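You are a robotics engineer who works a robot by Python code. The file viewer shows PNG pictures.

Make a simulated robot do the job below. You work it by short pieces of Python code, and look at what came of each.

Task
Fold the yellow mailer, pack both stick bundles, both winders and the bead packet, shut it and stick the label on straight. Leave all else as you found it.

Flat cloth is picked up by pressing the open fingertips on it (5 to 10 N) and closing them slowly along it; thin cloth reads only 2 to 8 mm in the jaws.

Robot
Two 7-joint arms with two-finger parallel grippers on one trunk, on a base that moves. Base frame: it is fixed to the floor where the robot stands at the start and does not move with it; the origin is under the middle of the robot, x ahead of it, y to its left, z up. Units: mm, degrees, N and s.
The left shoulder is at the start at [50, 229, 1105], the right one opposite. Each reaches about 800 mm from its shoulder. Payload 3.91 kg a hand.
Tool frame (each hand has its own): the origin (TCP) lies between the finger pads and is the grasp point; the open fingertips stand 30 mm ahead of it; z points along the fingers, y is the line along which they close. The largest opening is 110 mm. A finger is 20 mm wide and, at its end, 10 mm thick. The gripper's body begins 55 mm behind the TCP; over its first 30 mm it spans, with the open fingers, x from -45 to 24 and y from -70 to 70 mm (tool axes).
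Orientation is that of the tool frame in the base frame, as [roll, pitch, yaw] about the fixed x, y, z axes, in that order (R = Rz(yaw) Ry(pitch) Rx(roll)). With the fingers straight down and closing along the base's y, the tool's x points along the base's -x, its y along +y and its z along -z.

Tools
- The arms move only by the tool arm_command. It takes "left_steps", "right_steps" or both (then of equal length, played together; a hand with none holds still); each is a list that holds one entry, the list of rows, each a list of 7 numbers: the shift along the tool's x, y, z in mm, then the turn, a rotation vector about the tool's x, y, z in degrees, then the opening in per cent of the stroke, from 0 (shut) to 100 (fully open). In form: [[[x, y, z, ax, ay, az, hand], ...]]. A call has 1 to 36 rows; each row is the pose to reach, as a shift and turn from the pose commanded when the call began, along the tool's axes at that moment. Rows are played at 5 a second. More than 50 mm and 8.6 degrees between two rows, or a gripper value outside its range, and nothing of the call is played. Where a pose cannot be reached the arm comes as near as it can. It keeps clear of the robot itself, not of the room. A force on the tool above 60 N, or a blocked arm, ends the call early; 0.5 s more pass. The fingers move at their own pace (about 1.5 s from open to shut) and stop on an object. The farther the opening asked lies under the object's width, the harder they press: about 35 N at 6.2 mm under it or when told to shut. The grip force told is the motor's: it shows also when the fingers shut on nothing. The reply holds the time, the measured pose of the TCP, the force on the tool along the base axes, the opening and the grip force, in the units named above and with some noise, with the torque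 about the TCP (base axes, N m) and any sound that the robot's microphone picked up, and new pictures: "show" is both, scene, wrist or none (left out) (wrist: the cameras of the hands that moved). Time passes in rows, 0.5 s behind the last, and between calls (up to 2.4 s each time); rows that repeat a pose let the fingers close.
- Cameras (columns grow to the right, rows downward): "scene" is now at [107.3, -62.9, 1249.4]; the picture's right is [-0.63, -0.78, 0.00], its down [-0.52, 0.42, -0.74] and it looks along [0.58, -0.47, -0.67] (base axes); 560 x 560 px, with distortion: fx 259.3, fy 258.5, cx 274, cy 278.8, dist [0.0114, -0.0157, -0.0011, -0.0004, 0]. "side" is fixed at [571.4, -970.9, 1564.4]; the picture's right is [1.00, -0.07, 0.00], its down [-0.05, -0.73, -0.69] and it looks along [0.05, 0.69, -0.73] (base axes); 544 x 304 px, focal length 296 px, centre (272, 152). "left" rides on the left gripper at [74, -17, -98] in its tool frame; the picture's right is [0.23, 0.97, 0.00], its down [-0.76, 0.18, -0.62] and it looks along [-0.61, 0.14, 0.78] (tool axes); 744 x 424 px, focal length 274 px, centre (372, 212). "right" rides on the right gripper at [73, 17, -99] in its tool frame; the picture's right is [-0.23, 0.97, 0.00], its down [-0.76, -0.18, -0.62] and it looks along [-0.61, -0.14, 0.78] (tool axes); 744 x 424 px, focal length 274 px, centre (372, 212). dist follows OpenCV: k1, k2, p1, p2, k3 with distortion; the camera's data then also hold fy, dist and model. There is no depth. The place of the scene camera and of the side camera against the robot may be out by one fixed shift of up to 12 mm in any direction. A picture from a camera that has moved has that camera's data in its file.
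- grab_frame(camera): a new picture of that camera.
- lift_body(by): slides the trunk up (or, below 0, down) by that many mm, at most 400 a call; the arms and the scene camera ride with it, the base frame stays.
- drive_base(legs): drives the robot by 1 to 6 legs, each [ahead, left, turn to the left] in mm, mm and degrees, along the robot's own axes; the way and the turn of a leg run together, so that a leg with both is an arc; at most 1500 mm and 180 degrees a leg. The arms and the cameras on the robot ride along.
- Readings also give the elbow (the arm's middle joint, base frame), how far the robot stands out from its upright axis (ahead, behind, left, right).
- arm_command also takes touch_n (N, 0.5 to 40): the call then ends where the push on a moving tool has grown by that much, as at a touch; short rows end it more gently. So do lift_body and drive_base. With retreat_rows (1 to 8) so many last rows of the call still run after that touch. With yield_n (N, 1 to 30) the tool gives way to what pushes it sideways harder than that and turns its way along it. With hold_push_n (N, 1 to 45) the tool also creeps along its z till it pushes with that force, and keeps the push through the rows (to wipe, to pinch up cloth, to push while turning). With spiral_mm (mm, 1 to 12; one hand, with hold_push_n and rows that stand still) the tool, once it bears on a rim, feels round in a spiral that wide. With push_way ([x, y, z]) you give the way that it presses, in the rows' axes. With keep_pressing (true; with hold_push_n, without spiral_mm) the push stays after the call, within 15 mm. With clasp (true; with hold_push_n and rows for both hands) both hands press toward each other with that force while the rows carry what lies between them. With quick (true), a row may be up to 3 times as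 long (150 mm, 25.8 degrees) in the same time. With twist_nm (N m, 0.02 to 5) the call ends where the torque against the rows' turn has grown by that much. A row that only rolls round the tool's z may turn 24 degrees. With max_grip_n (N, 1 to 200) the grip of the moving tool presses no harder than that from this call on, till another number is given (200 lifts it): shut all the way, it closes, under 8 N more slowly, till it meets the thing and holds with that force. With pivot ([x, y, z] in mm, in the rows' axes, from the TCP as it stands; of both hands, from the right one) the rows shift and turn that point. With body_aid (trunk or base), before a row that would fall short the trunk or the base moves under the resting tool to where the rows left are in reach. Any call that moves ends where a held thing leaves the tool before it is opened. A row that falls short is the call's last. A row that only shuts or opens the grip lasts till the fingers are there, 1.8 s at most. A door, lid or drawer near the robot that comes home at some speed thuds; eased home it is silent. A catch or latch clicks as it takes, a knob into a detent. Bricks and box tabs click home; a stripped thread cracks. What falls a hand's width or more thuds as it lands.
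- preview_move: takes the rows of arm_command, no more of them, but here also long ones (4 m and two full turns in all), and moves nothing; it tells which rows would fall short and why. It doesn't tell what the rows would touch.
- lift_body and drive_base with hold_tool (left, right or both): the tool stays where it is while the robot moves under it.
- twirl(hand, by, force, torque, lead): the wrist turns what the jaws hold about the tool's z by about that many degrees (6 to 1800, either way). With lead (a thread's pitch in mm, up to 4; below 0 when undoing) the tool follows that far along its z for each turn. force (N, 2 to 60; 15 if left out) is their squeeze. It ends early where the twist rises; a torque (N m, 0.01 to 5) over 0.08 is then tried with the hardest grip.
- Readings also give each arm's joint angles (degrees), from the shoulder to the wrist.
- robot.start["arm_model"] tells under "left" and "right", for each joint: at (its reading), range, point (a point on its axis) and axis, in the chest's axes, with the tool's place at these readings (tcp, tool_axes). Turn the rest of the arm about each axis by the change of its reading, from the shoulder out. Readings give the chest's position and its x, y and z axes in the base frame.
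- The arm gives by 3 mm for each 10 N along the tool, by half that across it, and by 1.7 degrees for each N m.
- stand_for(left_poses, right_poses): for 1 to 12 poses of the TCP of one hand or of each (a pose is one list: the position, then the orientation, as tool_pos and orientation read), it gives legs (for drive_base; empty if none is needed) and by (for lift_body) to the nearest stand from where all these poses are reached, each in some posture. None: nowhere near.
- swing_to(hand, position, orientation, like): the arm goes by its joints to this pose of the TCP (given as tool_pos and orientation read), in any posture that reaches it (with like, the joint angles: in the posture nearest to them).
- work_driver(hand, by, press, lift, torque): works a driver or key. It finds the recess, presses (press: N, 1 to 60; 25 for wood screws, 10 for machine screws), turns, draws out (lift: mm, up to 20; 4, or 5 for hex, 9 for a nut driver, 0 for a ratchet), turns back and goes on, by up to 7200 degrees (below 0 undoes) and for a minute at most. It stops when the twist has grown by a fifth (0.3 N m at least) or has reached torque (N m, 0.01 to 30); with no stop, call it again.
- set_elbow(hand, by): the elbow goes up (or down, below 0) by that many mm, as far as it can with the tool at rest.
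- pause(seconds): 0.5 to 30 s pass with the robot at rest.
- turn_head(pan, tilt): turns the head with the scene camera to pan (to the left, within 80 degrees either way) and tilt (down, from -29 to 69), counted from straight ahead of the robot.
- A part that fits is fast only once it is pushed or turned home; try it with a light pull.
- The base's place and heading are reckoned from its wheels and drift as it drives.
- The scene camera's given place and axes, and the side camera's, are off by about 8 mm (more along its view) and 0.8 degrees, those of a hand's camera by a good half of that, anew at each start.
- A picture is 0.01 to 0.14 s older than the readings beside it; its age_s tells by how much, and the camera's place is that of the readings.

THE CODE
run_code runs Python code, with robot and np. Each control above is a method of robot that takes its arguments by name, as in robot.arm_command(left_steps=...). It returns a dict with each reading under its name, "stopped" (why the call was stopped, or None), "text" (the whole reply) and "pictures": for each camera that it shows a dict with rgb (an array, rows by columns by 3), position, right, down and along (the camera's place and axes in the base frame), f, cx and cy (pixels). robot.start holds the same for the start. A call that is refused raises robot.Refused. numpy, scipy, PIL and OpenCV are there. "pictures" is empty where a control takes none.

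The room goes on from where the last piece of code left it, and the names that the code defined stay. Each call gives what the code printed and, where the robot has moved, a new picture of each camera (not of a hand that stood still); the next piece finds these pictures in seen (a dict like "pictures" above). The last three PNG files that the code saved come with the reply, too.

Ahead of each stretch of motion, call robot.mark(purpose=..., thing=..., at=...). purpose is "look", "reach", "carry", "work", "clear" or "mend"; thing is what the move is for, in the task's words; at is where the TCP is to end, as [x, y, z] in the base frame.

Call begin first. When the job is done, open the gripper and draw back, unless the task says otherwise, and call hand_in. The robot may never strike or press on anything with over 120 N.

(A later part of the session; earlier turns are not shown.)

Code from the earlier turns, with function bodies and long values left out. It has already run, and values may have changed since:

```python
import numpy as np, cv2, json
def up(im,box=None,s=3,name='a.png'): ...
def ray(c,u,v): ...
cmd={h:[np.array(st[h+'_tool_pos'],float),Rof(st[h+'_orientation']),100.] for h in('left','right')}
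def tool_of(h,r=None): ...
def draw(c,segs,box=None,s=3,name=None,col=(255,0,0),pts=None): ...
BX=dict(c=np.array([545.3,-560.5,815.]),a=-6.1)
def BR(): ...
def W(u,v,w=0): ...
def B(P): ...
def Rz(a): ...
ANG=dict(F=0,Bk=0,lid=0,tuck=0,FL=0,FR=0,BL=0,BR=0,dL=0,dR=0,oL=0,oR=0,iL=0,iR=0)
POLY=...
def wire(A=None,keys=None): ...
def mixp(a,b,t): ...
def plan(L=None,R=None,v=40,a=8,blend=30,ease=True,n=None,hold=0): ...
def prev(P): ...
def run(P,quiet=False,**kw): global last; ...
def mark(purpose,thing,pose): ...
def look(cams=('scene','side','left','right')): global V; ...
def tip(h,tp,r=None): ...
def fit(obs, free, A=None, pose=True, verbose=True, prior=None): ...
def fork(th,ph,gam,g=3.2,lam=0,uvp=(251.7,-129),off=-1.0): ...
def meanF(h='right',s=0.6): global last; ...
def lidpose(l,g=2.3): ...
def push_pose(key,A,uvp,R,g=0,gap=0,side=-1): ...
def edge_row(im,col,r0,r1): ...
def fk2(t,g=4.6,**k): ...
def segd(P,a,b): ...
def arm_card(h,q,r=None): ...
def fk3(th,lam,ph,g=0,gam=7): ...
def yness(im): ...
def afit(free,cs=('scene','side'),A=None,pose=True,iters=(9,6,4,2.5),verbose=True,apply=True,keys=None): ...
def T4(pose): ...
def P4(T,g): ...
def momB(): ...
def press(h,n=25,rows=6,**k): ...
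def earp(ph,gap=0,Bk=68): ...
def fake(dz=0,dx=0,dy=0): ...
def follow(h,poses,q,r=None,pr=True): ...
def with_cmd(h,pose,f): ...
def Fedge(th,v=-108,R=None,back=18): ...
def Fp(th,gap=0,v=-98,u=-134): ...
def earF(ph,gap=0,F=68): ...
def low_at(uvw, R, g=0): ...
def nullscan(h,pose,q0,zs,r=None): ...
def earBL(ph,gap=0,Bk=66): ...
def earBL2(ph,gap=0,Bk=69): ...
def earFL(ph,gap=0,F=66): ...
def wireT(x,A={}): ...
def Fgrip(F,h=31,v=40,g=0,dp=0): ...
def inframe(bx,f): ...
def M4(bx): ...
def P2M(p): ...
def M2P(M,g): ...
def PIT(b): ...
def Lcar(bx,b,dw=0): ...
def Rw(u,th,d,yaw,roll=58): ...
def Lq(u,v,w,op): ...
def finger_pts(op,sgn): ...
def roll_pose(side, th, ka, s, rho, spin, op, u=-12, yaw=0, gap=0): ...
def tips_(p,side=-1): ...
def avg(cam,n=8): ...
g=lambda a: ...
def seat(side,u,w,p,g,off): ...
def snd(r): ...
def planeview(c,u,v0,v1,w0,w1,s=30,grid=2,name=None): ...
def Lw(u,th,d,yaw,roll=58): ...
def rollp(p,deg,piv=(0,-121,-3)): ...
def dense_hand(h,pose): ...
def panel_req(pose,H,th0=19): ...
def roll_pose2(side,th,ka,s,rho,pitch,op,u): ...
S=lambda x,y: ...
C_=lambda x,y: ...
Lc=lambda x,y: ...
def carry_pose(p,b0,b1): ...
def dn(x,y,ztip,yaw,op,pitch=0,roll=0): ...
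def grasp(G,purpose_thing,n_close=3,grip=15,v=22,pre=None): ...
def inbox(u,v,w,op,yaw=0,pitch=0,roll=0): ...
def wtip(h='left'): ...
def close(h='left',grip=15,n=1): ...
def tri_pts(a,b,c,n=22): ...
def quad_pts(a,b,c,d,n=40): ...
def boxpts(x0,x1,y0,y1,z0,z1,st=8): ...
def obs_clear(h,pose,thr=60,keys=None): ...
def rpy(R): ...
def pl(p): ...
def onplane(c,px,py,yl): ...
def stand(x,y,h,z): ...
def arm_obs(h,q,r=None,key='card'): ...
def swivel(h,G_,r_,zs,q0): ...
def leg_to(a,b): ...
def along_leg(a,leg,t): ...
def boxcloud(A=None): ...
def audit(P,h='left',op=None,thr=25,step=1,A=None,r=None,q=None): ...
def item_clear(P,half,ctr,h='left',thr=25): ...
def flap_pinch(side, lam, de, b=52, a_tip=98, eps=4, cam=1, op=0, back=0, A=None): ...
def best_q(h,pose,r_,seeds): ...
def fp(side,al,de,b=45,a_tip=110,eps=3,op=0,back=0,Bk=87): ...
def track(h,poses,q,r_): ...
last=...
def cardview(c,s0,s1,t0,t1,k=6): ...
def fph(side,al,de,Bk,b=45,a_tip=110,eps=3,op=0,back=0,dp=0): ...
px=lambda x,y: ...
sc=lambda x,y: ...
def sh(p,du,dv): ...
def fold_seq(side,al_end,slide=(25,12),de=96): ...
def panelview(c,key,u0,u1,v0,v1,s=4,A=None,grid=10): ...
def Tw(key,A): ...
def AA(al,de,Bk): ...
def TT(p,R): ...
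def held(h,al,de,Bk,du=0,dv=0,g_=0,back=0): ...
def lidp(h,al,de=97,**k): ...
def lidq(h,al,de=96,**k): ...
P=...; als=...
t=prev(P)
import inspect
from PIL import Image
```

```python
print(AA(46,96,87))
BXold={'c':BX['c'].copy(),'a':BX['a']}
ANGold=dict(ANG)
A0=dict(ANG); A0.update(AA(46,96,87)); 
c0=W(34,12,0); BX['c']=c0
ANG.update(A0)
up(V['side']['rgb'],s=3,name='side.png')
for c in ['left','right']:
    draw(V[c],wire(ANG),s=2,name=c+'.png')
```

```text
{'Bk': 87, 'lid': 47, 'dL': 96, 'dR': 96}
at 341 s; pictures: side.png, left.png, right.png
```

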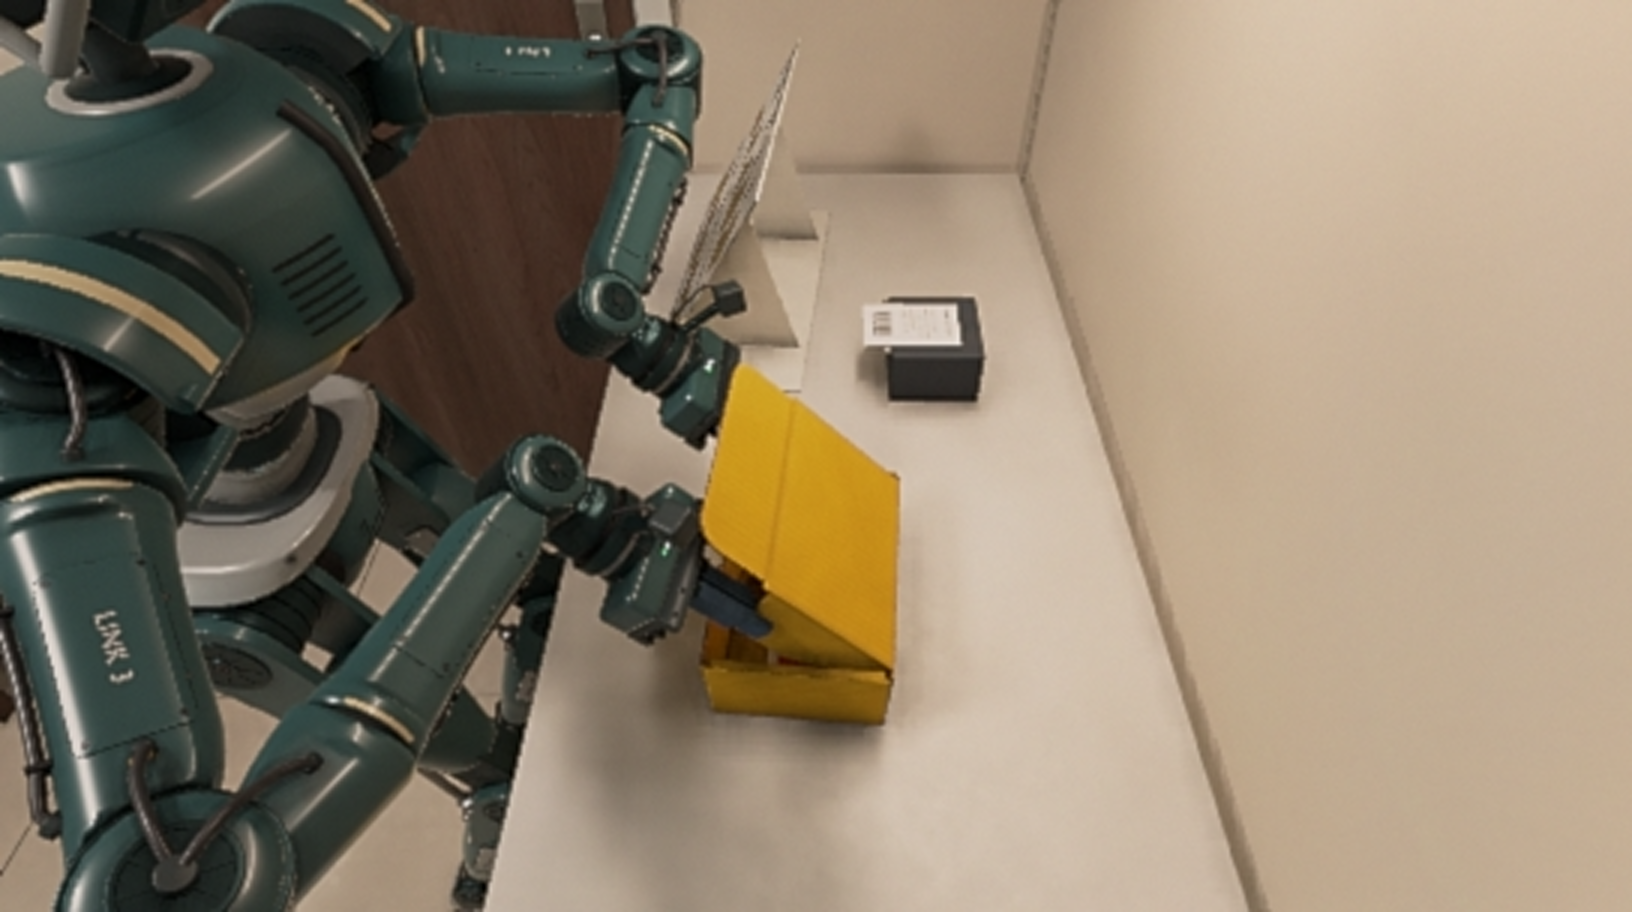

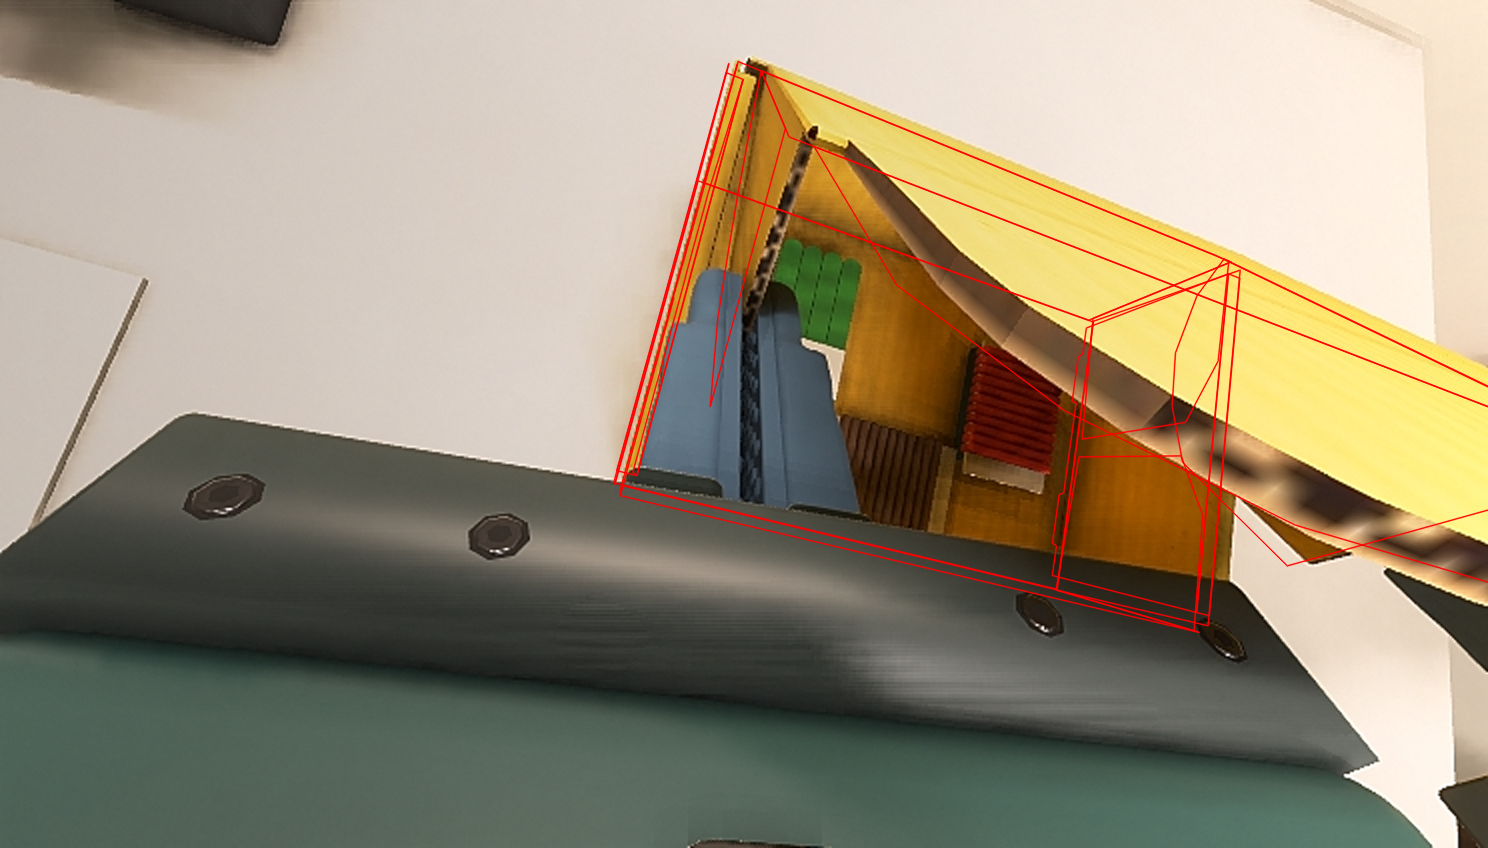

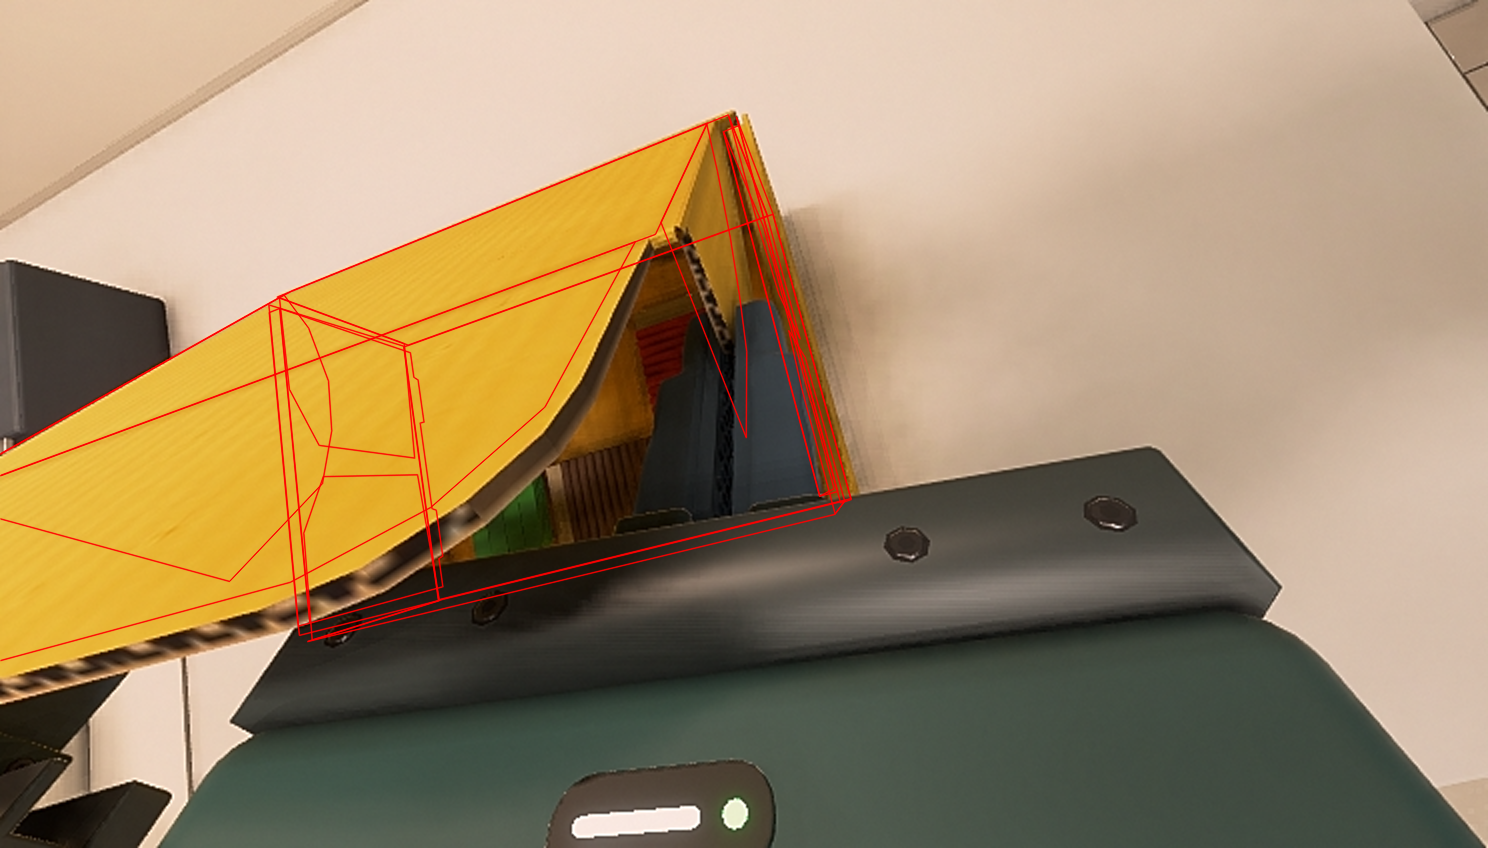

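```python
l=V['left'];r=V['right']
obs=[(l,'Bk',(151.4,115),(748/2,62/2)),(l,'lid',(293.9,106.2),(812/2,133/2)),(l,'tuck',(300.8,102.2),(848/2,148/2)),
(r,'Bk',(151.4,-115),(735/2,114/2)),(r,'lid',(293.9,-106.2),(679/2,233/2)),(r,'tuck',(300.8,-102.2),(652/2,247/2)),(r,'lid',(151.4,106.2),(281/2,297/2)),
(r,'tuck',(353.9,-102.2),(556/2,445/2)),(l,'tuck',(353.9,102.2),(945/2,280/2))]
try:
    bx,an=fit(obs,['lid','tuck'])
except Exception as e:
    print('err',e)
    obs2=[('left' if o[0] is l else 'right',)+o[1:] for o in obs]
    bx,an=fit(obs2,['lid','tuck'])
print(bx,an)
BX.update(bx); ANG.update(an)
for c in ['left','right']:
    draw(V[c],wire(ANG),s=2,name=c+'.png')
draw(V['side'],wire(ANG),box=(200,100,330,260),s=6,name='side.png')
for h in ['left','right']: print(h,tip(h,[0,0,0]),tip(h,[0,0,30]))
```

```text
shift [-4.2 -3.5] turn -1.18 {'lid': np.float64(46.0), 'tuck': np.float64(0.6)} res [4.2 2.2 5.2 4.7 0.9 2.9 9.3 3.9 0.5]
{'c': array([ 596.96, -466.97,  822.7 ]), 'a': np.float64(-9.887353699797453)} {'lid': np.float64(45.95873081507377), 'tuck': np.float64(0.5795682882969317)}
left [-48.4 102.6 142.1] [-26.5 103.4 121.6]
right [ -42.  -103.7  145.4] [ -20.  -103.6  125. ]
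at 341 s; pictures: left.png, right.png, side.png
```

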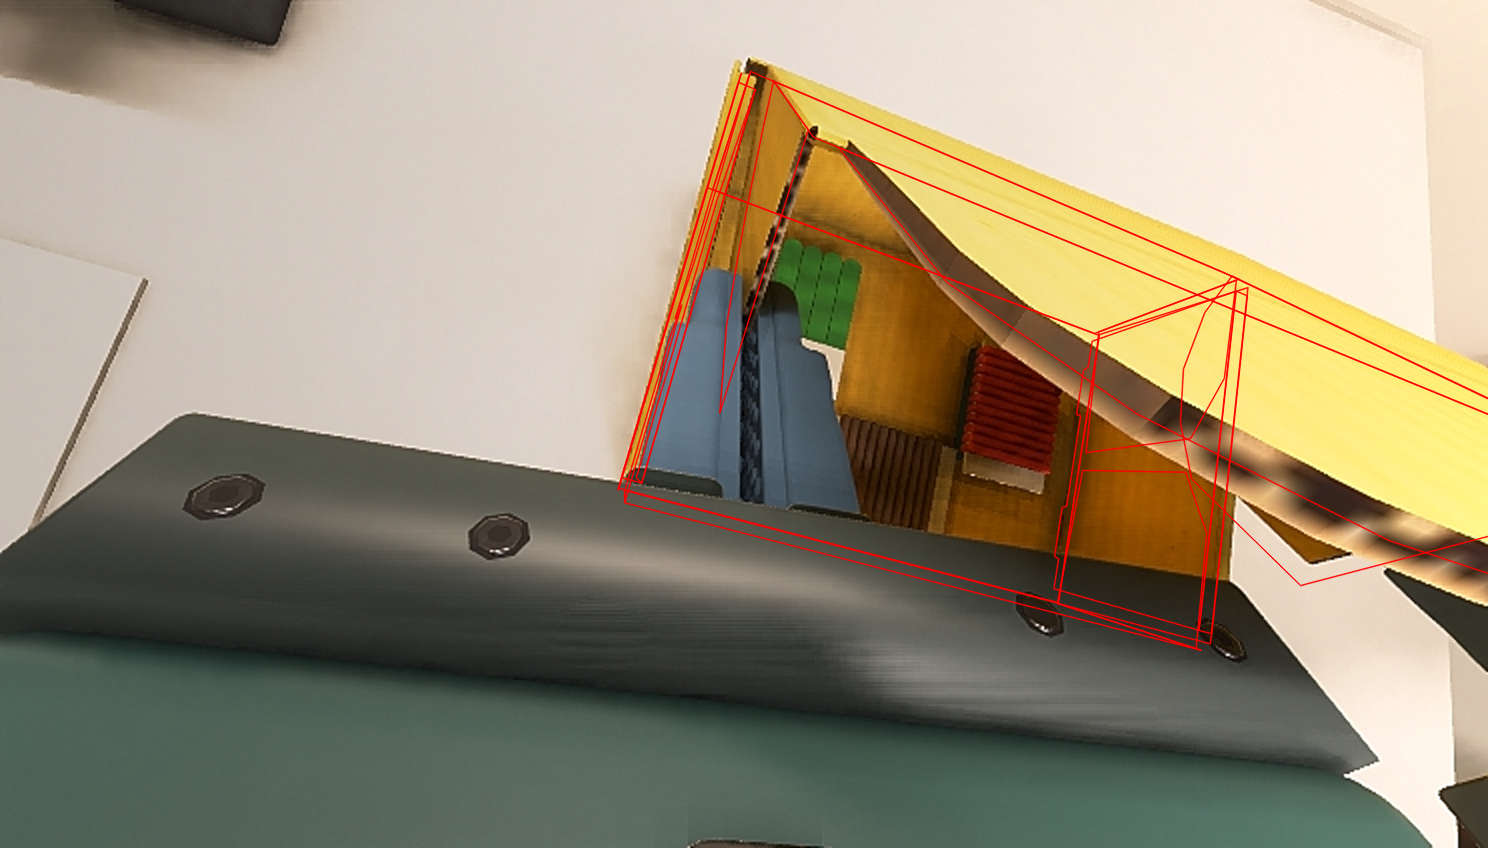

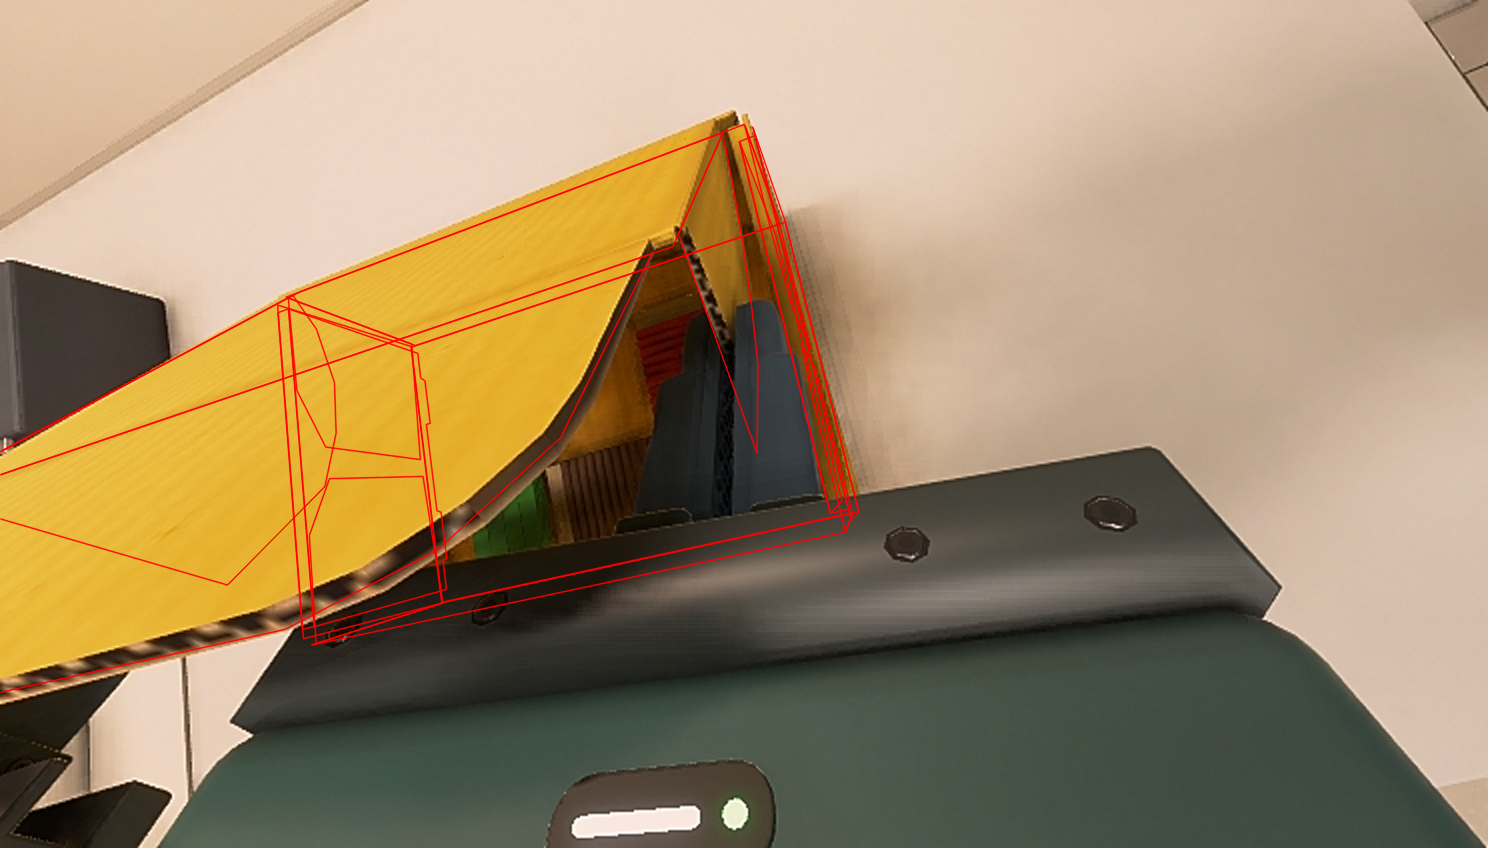

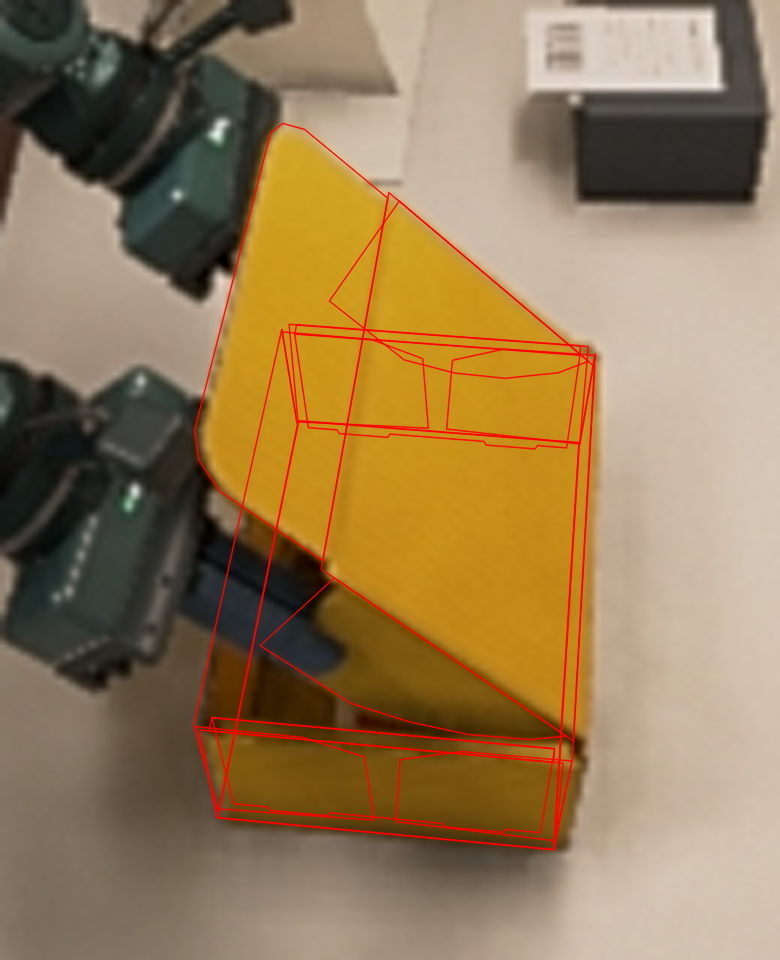

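```python
def totool(h,c,col,row,x=10):
    p,R=tool_of(h)[:2]
    o=np.array(c['position']); d=ray(c,col,row)
    if isinstance(d,tuple): d=d[1]
    o_=R.T@(o-p); d_=R.T@d
    t=(x-o_[0])/d_[0]; return o_+t*d_
for pt in [(738,270),(704,270),(695,290),(690,320),(672,323),(640,467),(738,467),(765,285),(795,295),(802,343),(824,350),(860,512)]:
    print(pt,np.round(totool('left',V['left'],pt[0]/2,pt[1]/2),1))
print(last.keys())
for h in ['left','right']:
    print(h,cmd[h][0],cmd[h][2], np.round(BR().T@cmd[h][1],3).tolist())
print(last['text'])
print(robot.start['arm_model']['right'])
```

```text
(738, 270) [10.  -0.7 32.3]
(704, 270) [10.  -8.9 27.9]
(695, 290) [ 10.  -10.2  16.5]
(690, 320) [ 10.  -10.3   2.9]
(672, 323) [ 10.  -13.6   0.3]
(640, 467) [ 10.  -13.8 -40.5]
(738, 467) [ 10.    0.  -37.1]
(765, 285) [10.   6.  27.1]
(795, 295) [10.  13.3 25.3]
(802, 343) [10.  13.2  3.1]
(824, 350) [10.  17.8  2.1]
(860, 512) [ 10.   18.  -42.1]
dict_keys(['stopped', 'text', 'time', 'left_tool_pos', 'left_orientation', 'left_wrist_force', 'left_ft_torque', 'left_opening', 'left_gripper_force', 'left_joint angles', 'left_elbow', 'right_tool_pos', 'right_orientation', 'right_wrist_force', 'right_ft_torque', 'right_opening', 'right_gripper_force', 'right_joint angles', 'right_elbow', "left joints allow a turn about the tool's z of", "right joints allow a turn about the tool's z of", 'trunk travel left (down, up)', 'robot x, y, heading', 'stands out', 'chest position', 'chest axes', 'head pan, tilt', 'pictures'])
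left [ 567.11 -358.07  964.21] 0 [[0.676, 0.11, 0.729], [0.117, -0.992, 0.041], [0.728, 0.058, -0.684]]
right [ 539.45 -562.53  968.54] 0 [[0.68, -0.069, 0.73], [-0.089, -0.996, -0.011], [0.728, -0.058, -0.684]]
time: 341.3
left_tool_pos: [566.9, -357.6, 964.8]
left_orientation: [174.9, -46.8, -0.7]
left_wrist_force: [-0.2, -2.3, 1.4]
left_ft_torque: [0.07, 0.14, -0.29]
left_opening: 1.7
left_gripper_force: 35.5
left_joint angles: [85.2, 12.7, -106.5, 111.8, -148.2, 83.9, 108.7]
left_elbow: [471.5, -51.3, 1173.6]
right_tool_pos: [537.8, -561.9, 968.1]
right_orientation: [-174.5, -47.0, -17.1]
right_wrist_force: [0.0, 4.2, 1.4]
right_ft_torque: [0.04, -0.34, 0.35]
right_opening: 2.0
right_gripper_force: 35.7
right_joint angles: [63.9, 61.3, -86.8, 135.2, -160.3, 81.2, 93.7]
right_elbow: [298.8, -815.4, 1130.4]
left joints allow a turn about the tool's z of: [180.0, -80.0]
right joints allow a turn about the tool's z of: [90.0, -300.0]
trunk travel left (down, up): [-423.0, 80.0]
robot x, y, heading: [111.2, -322.5, -1.5]
stands out: [485.0, 295.0, 338.0, 550.0]
chest position: [110.2, -320.4, 1204.4]
chest axes: [[0.9996, -0.0277, 0.0004], [0.0277, 0.9996, -0.0001], [-0.0004, 0.0001, 1.0]]
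head pan, tilt: [-9.9, 42.0]
{'at': [43.61, 103.2, -25.8, 126.12, -71.16, 99.0, -150.01], 'range': [[-66.0, 170.0], [-23.0, 147.0], [-147.0, 147.0], [2.0, 144.0], [-164.0, 164.0], [-115.0, 115.0], [-172.0, 172.0]], 'point': [[50.0, -164.6, 0.0], [50.0, -229.0, 0.0], [35.4, -319.5, 15.4], [20.1, -532.8, 57.5], [110.8, -502.3, 78.9], [285.3, -401.6, 110.8], [285.3, -401.6, 55.8]], 'axis': [[0.0, -1.0, 0.0], [-0.7241, 0.0, -0.6897], [-0.1575, -0.9736, 0.1654], [-0.2895, 0.2056, 0.9348], [0.8555, 0.4937, 0.1563], [-0.4998, 0.8661, 0.0001], [-0.0002, 0.0, -1.0]], 'slides': [False, False, False, False, False, False, False], 'tcp': [285.3, -401.6, -79.2], 'tool_axes': [[-1.0, 0.0, 0.0002], [0.0, 1.0, 0.0], [-0.0002, 0.0, -1.0]]}
at 341 s; pictures: none, as the robot has not moved
```

```python
HH=[80.1,75.1]
def tk(al,be,d=35,ov=16,op=0,out=0,phi=0,psi=0,H=None):
    H=HH if H is None else H
    a=np.radians(al); g=np.radians(al-be)
    C=np.array([H[0]-149.5*np.cos(a),0,H[1]+149.5*np.sin(a)]); t=np.array([-np.cos(g),0,np.sin(g)])
    z=np.array([0,1.,0]); x=-t
    ph=np.radians(phi); z,x=np.cos(ph)*z+np.sin(ph)*t, np.cos(ph)*x+np.sin(ph)*z
    Rb=np.column_stack([x,np.cross(z,x),z])
    tipb=C+d*t+np.array([0,-102.2+ov,0])
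    tcp=tipb-(30+out)*z
    return [W(*tcp),BR()@Rb,op/1.1]
def along(pose,dz,g=None,dx=0,dy=0):
    return [pose[0]+pose[1]@np.array([dx,dy,dz]),pose[1],pose[2] if g is None else g]
c_=cmd['right']
al0=47
p0=[c_[0].copy(),c_[1].copy(),20]
p1=along(p0,-32)
p3=tk(al0,0,op=36,out=45)
pm=mixp(p1,p3,0.4); pm[0]=W(-95,-190,175)
for q_ in (p1,pm,p3): print(np.round(B(q_[0])))
P=plan(R=[p0,p1,pm,p3],v=35,a=8,blend=25)
print(type(P), P.keys() if isinstance(P,dict) else len(P))
audit(P,'right')
print(prev(P))
```

```text
Traceback (most recent call last):
  File "code205", line 20, in <module>
    pm=mixp(p1,p3,0.4); pm[0]=W(-95,-190,175)
                        ~~^^^
TypeError: 'tuple' object does not support item assignment
at 341 s; pictures: none, as the robot has not moved
```

```python
pm=list(mixp(p1,p3,0.4)); pm[0]=W(-95,-190,175)
for q_ in (p1,pm,p3): print(np.round(B(q_[0])))
P=plan(R=[p0,p1,pm,p3],v=35,a=8,blend=25)
print(type(P), P.keys() if isinstance(P,dict) else len(P))
print({k:(type(v),len(v) if hasattr(v,'__len__') else v) for k,v in P.items()} if isinstance(P,dict) else [type(x) for x in P])
audit(P,'right')
print(prev(P))
qR=np.array(last['right_joint angles'])
seq=[p0,p1]+[mixp(p1,pm,t) for t in (.25,.5,.75,1)]+[mixp(pm,p3,t) for t in (.2,.4,.6,.8,1)]+[tk(al0,0)]+[tk(al0,b) for b in (20,40,60,80,100)]+[tk(a,102) for a in (40,30,20)]
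follow('right',seq,qR)
```

```text
[ -64. -104.  168.]
[ -95. -190.  175.]
[ -46. -161.  210.]
<class 'dict'> dict_keys(['right'])
{'right': (<class 'list'>, 19)}
0 [ 561 -567  948] [  64   61  -87  135 -160   82   94]  elb 1132.0 [590, 425] 118 [] ['body/tuck 13', 'cam/tuck 14', 'f-1/dR 1']
1 [ 559 -566  950] [  64   61  -87  135 -160   82   94]  elb 1132.0 [590, 426] 121 [] ['body/tuck 14', 'cam/tuck 15']
2 [ 536 -566  969] [  65   65  -85  141 -155   83   95]  elb 1144.0 [590, 442] 148 [] ['body/tuck 14']
3 [ 526 -576  970] [  66   72  -83  142 -147   73   94]  elb 1160.0 [590, 471] 158 [] ['body/tuck 15']
4 [ 518 -586  970] [  66   79  -81  141 -138   63   91]  elb 1176.0 [590, 500] 169 [] ['body/tuck 19']
5 [ 509 -596  970] [  67   86  -81  139 -127   53   86]  elb 1191.0 [590, 530] 184 [] []
6 [ 500 -606  972] [  67   91  -81  136 -113   45   76]  elb 1202.0 [590, 560] 201 [] []
7 [ 491 -616  973] [ 67  95 -81 133 -96  40  64]  elb 1210.0 [590, 589] 220 [] []
8 [ 486 -622  976] [ 68  97 -83 128 -79  39  51]  elb 1214.0 [590, 614] 236 [] []
9 [ 489 -618  981] [ 69  96 -84 124 -65  41  42]  elb 1211.0 [590, 626] 240 [] []
10 [ 494 -613  986] [ 69  94 -84 119 -53  43  36]  elb 1207.0 [590, 635] 243 [] []
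11 [ 499 -609  992] [ 69  92 -85 114 -43  46  31]  elb 1202.0 [590, 644] 246 [] []
12 [ 503 -604  998] [ 68  90 -86 110 -33  49  26]  elb 1198.0 [590, 652] 248 [] []
13 [ 508 -600 1005] [ 67  87 -86 106 -25  53  23]  elb 1192.0 [590, 658] 250 [] []
14 [ 513 -597 1012] [ 66  85 -86 101 -17  57  21]  elb 1186.0 [590, 663] 251 [] []
15 [ 518 -594 1019] [ 64  82 -86  98 -10  61  20]  elb 1179.0 [590, 666] 251 [] []
16 [ 524 -591 1026] [ 62  80 -87  94  -3  65  20]  elb 1170.0 [590, 668] 251 [] []
17 [ 528 -589 1031] [ 61  78 -86  92   1  68  20]  elb 1164.0 [590, 668] 249 [] []
18 [ 529 -588 1033] [ 61  77 -86  91   3  69  20]  elb 1162.0 [590, 667] 248 [] []
19 rows: every row is in reach
every row is in reach
[ -40. -104.  146.] [  64.   61.  -87.  135. -160.   82.   94.] 0.0 elbow [ 298. -816. 1132.] 
[ -64. -104.  168.] [  65.   62.  -86.  141. -158.   87.   95.] 0.0 elbow [ 294. -820. 1139.] 
[ -71. -125.  170.] [  66.   74.  -82.  142. -145.   71.   94.] 0.0 elbow [ 244. -845. 1164.] 
[ -79. -147.  171.] [  67.   84.  -81.  140. -130.   56.   87.] 0.1 elbow [ 194. -858. 1187.] 
[ -87. -168.  173.] [  67.   92.  -81.  135. -109.   44.   73.] 0.1 elbow [ 154. -861. 1204.] 
[ -95. -190.  175.] [ 68.  97. -83. 129. -82.  39.  52.] 0.1 elbow [ 127. -860. 1214.] 
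[ -85. -184.  182.] [ 70.  95. -85. 121. -58.  42.  38.] 0.1 elbow [ 142. -861. 1208.] 
[ -75. -178.  189.] [ 69.  91. -86. 112. -38.  48.  28.] 0.0 elbow [ 161. -861. 1200.] 
[ -65. -173.  196.] [ 67.  86. -87. 104. -22.  54.  23.] 0.0 elbow [ 182. -860. 1190.] 
[ -56. -167.  203.] [ 64.  82. -87.  97.  -9.  62.  20.] 0.0 elbow [ 203. -856. 1177.] 
[ -46. -161.  210.] [ 60.  77. -86.  91.   3.  69.  20.] 0.0 elbow [ 224. -850. 1162.] 
[ -46. -116.  210.] [ 61.  74. -86.  96.   3.  61.  20.] 0.0 elbow [ 238. -846. 1155.] 
[ -53. -116.  200.] [ 57.  74. -84.  96.   2.  61.  -1.] 0.0 elbow [ 234. -846. 1150.] 
[ -57. -116.  189.] [ 53.  74. -81.  96.   2.  61. -22.] 0.0 elbow [ 233. -845. 1144.] 
[ -56. -116.  177.] [ 50.  72. -79.  94.   1.  61. -43.] 0.0 elbow [ 234. -843. 1135.] 
[ -51. -116.  165.] [ 47.  70. -76.  92.  -1.  62. -63.] 0.0 elbow [ 238. -839. 1125.] 
[ -43. -116.  156.] [ 44.  68. -72.  88.  -3.  63. -82.] 0.0 elbow [ 243. -834. 1113.] 
[ -51. -116.  140.] [ 41.  68. -71.  88.  -3.  64. -93.] 0.0 elbow [ 240. -832. 1106.] 
[ -60. -116.  117.] [  37.   66.  -70.   86.   -4.   64. -106.] 0.0 elbow [ 238. -829. 1095.] 
[ -65. -116.   92.] [  34.   64.  -69.   83.   -5.   66. -118.] 0.0 elbow [ 238. -823. 1080.]
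at 341 s; pictures: scene, side
```

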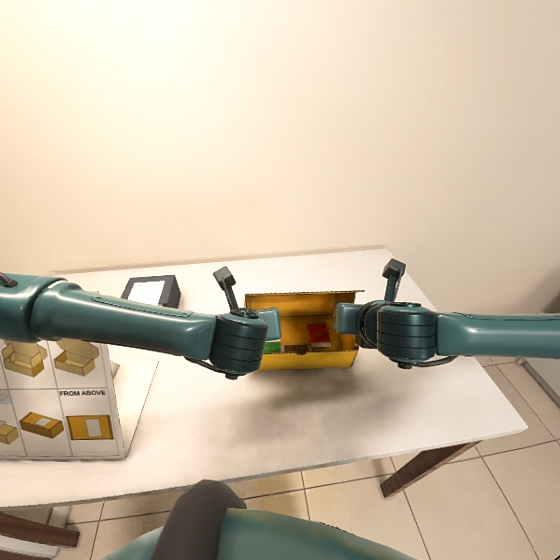

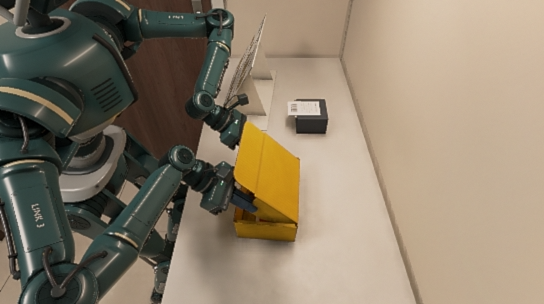

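```python
p0=[c_[0].copy(),c_[1].copy(),20]
p1=along(p0,-29)
p3=tk(al0,0,op=36,out=38)
pm=list(mixp(p1,p3,0.4)); pm[0]=W(-88,-188,178)
P=plan(R=[p0,p1,pm,p3],v=35,a=8.3,blend=22)
audit(P,'right',step=2)
mark('reach','tuck flap of the yellow mailer',p3)
r=run(P)
look(['scene','side','left','right'])
for c in ['right']:
    draw(V[c],wire(ANG),s=2,name=c+'.png')
draw(V['side'],wire(ANG),box=(200,100,330,260),s=6,name='side.png')
```

```text
0 [ 561 -567  948] [  64   61  -87  135 -160   82   94]  elb 1132.0 [590, 425] 118 [] ['body/tuck 13', 'cam/tuck 14', 'f-1/dR 1']
2 [ 537 -567  968] [  65   65  -85  141 -154   82   95]  elb 1145.0 [590, 444] 147 [] ['body/tuck 12']
4 [ 520 -588  970] [  67   80  -81  140 -135   60   90]  elb 1179.0 [590, 506] 169 [] ['body/tuck 18']
6 [ 503 -609  974] [  67   92  -80  134 -107   44   72]  elb 1203.0 [590, 569] 204 [] []
8 [ 494 -619  981] [ 68  95 -82 125 -72  40  47]  elb 1210.0 [590, 618] 235 [] []
10 [ 502 -608  992] [ 69  92 -84 116 -47  45  34]  elb 1202.0 [590, 637] 241 [] []
12 [ 511 -597 1005] [ 67  87 -85 107 -27  52  25]  elb 1192.0 [590, 652] 245 [] []
14 [ 520 -588 1018] [ 63  82 -85  98 -11  60  21]  elb 1178.0 [590, 660] 246 [] []
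16 [ 529 -582 1031] [ 60  77 -85  93   1  66  20]  elb 1162.0 [590, 661] 243 [] []
17 [ 531 -581 1033] [ 59  77 -85  92   3  67  20]  elb 1159.0 [590, 660] 241 [] []
t 345.7 stopped: None
  | right joints allow a turn about the tool's z of: [160.0, -200.0]
  left box [-49.9 103.5 140.7] err [-1.8  1.4 -0.8] 0.8 F [-0.   1.2  3.4] T [-0.04 -0.12 -0.12] op 1.7 gf 35.4 
  right box [ -46.7 -153.6  208.7] err [-0.9  0.6 -1.3] 0.3 F [-0.9  0.  -0.6] T [0.02 0.   0.02] op 36.1 gf 0.0 q [ 61.  77. -87.  92.   4.  67.  20.]
at 346 s; pictures: scene, right, side, right.png, side.png
```

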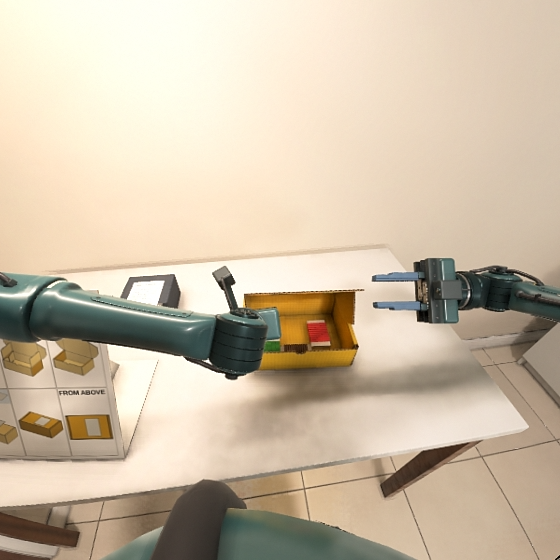

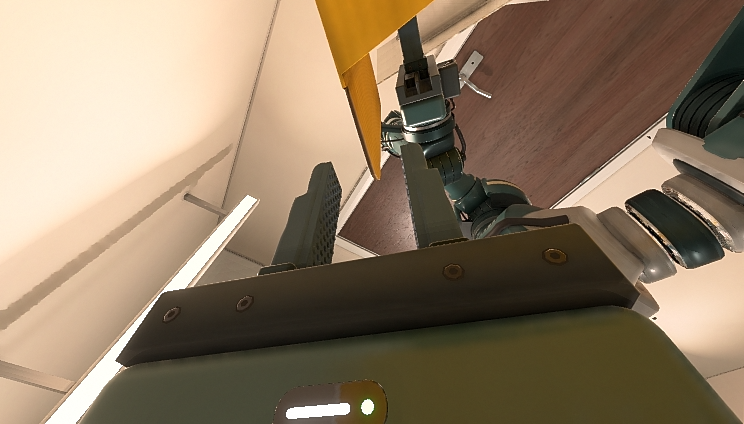

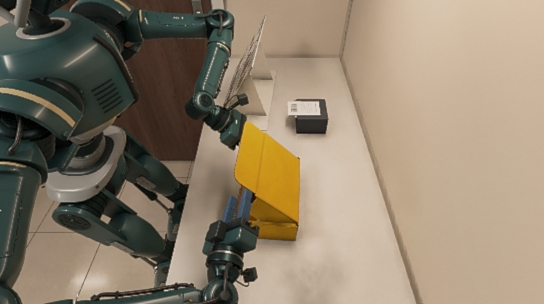

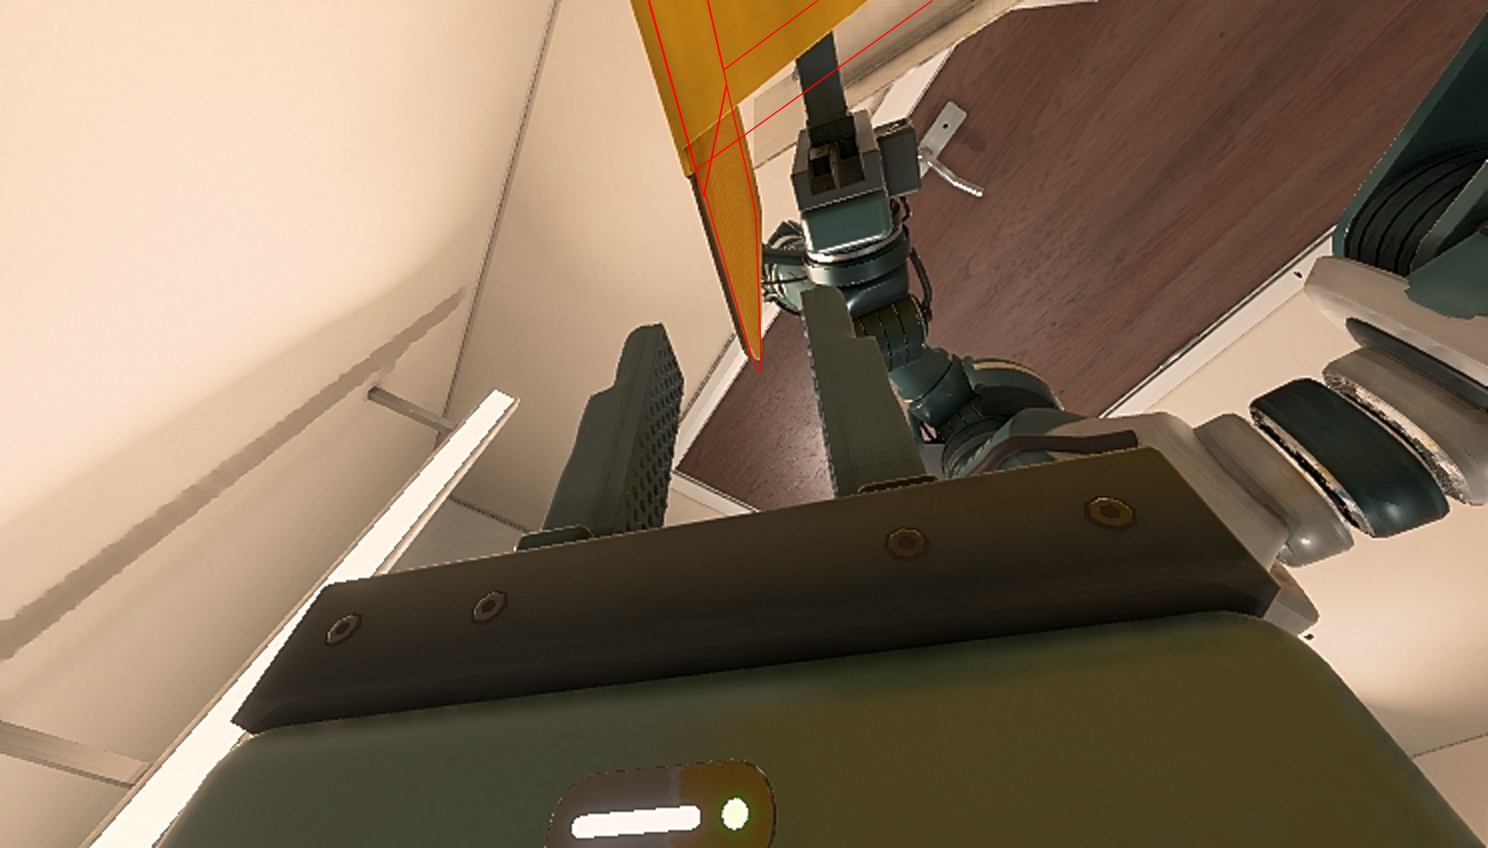

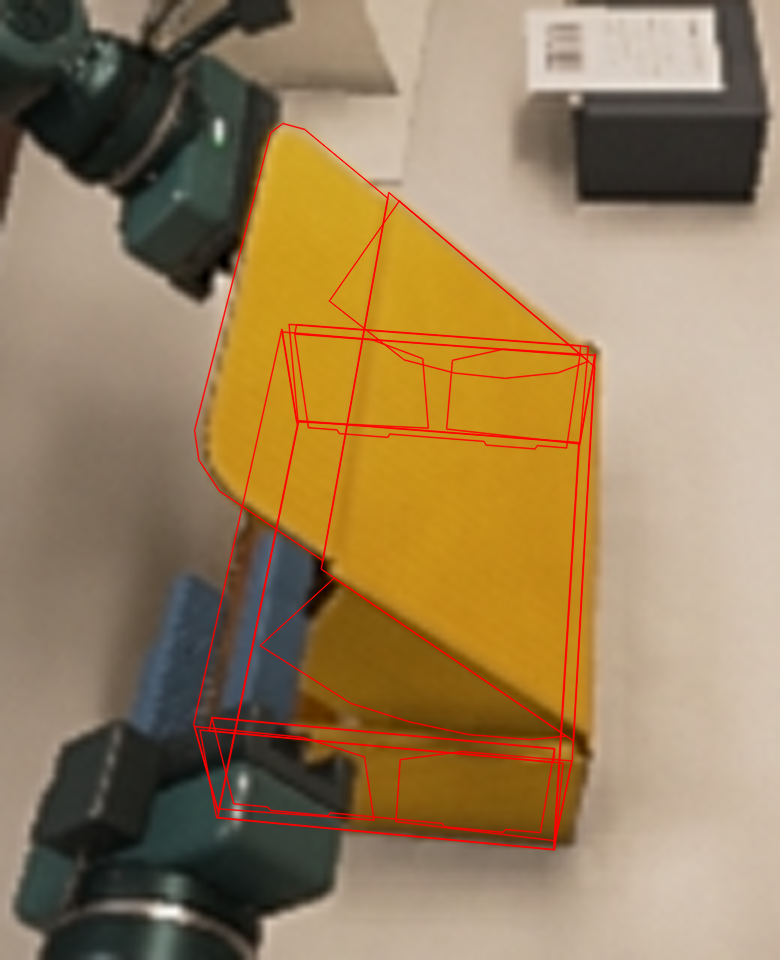

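```python
def totoolz(h,c,col,row,z):
    p,R=tool_of(h)[:2]
    o=np.array(c['position']); d=ray(c,col,row)
    if isinstance(d,tuple): d=d[1]
    o_=R.T@(o-p); d_=R.T@d
    t=(z-o_[2])/d_[2]; return o_+t*d_
up(V['right']['rgb'],box=(320,40,420,200),s=6,name='a.png')
for z in (49,52,55):
  print(z,[np.round(totoolz('right',V['right'],a/2,b/2,z),1).tolist() for a,b in [(686,177),(695,174),(735,325),(745,350)]])
for pt in [(663,325),(806,291),(838,495),(665,525)]:
    print(pt,np.round(totool('right',V['right'],pt[0]/2,pt[1]/2),1))
draw(V['scene'],wire(ANG),box=(230,240,440,390),s=6,name='b.png')
```

```text
49 [[40.4, -4.7, 49.0], [40.6, -2.2, 49.0], [-5.1, -2.9, 49.0], [-14.6, -2.0, 49.0]]
52 [[39.7, -5.2, 52.0], [39.9, -2.6, 52.0], [-6.6, -3.3, 52.0], [-16.4, -2.4, 52.0]]
55 [[39.0, -5.6, 55.0], [39.2, -3.0, 55.0], [-8.2, -3.8, 55.0], [-18.2, -2.8, 55.0]]
(663, 325) [ 10.  -19.2  29.1]
(806, 291) [10.  20.5 30.3]
(838, 495) [ 10.   18.9 -43.5]
(665, 525) [ 10.  -10.2 -43.8]
at 346 s; pictures: a.png, b.png
```

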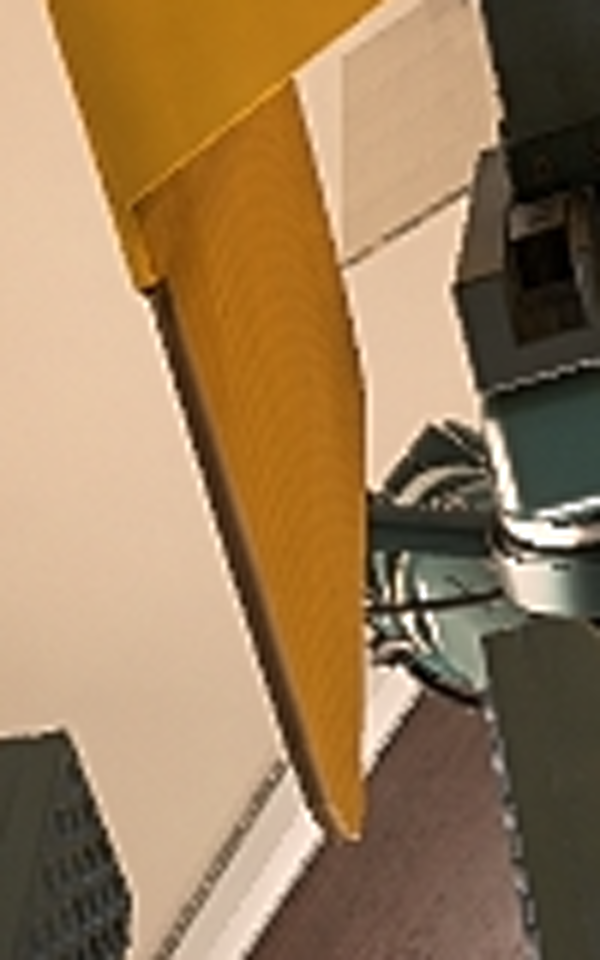

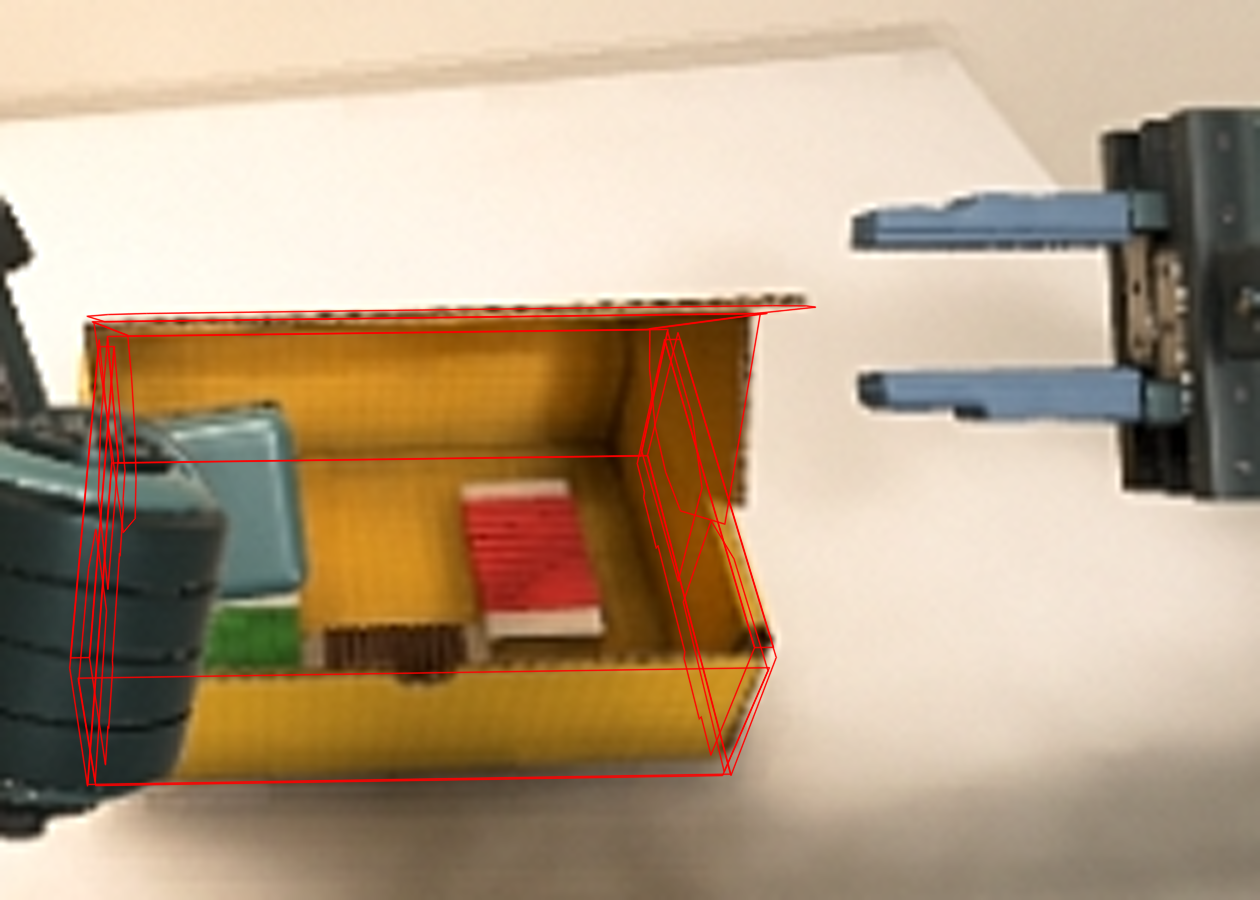

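```python
p,R=tool_of('right')[:2]
Rn=Rz(1.0)@cmd['right'][1]
tgt=[p+R@np.array([4,-4,43]),Rn,20]
mid=[p+R@np.array([3,-3,18]),Rn,28]
P=plan(R=[mid,tgt],v=20,a=8,blend=10,hold=1)
mark('reach','tuck flap of the yellow mailer',tgt)
r=run(P)
look(['scene','right'])
up(V['right']['rgb'],box=(280,0,480,240),s=4,name='a.png')
up(V['scene']['rgb'],box=(230,240,440,390),s=6,name='b.png')
```

```text
t 347.3 stopped: None
  | right joints allow a turn about the tool's z of: [160.0, -240.0]
  left box [-49.9 103.5 140.8] err [-1.8  1.4 -0.7] 0.9 F [-0.6  0.6  1.4] T [-0.05 -0.12 -0.12] op 1.7 gf 34.8 
  right box [ -41.3 -107.9  208.9] err [-0.5  2.7  0.2] 0.2 F [-0.2 -0.   0.3] T [-0.01 -0.    0.03] op 22.2 gf 0.1 q [ 62.  72. -86.  95.   2.  61.  21.]
at 347 s; pictures: scene, right, side, a.png, b.png
```

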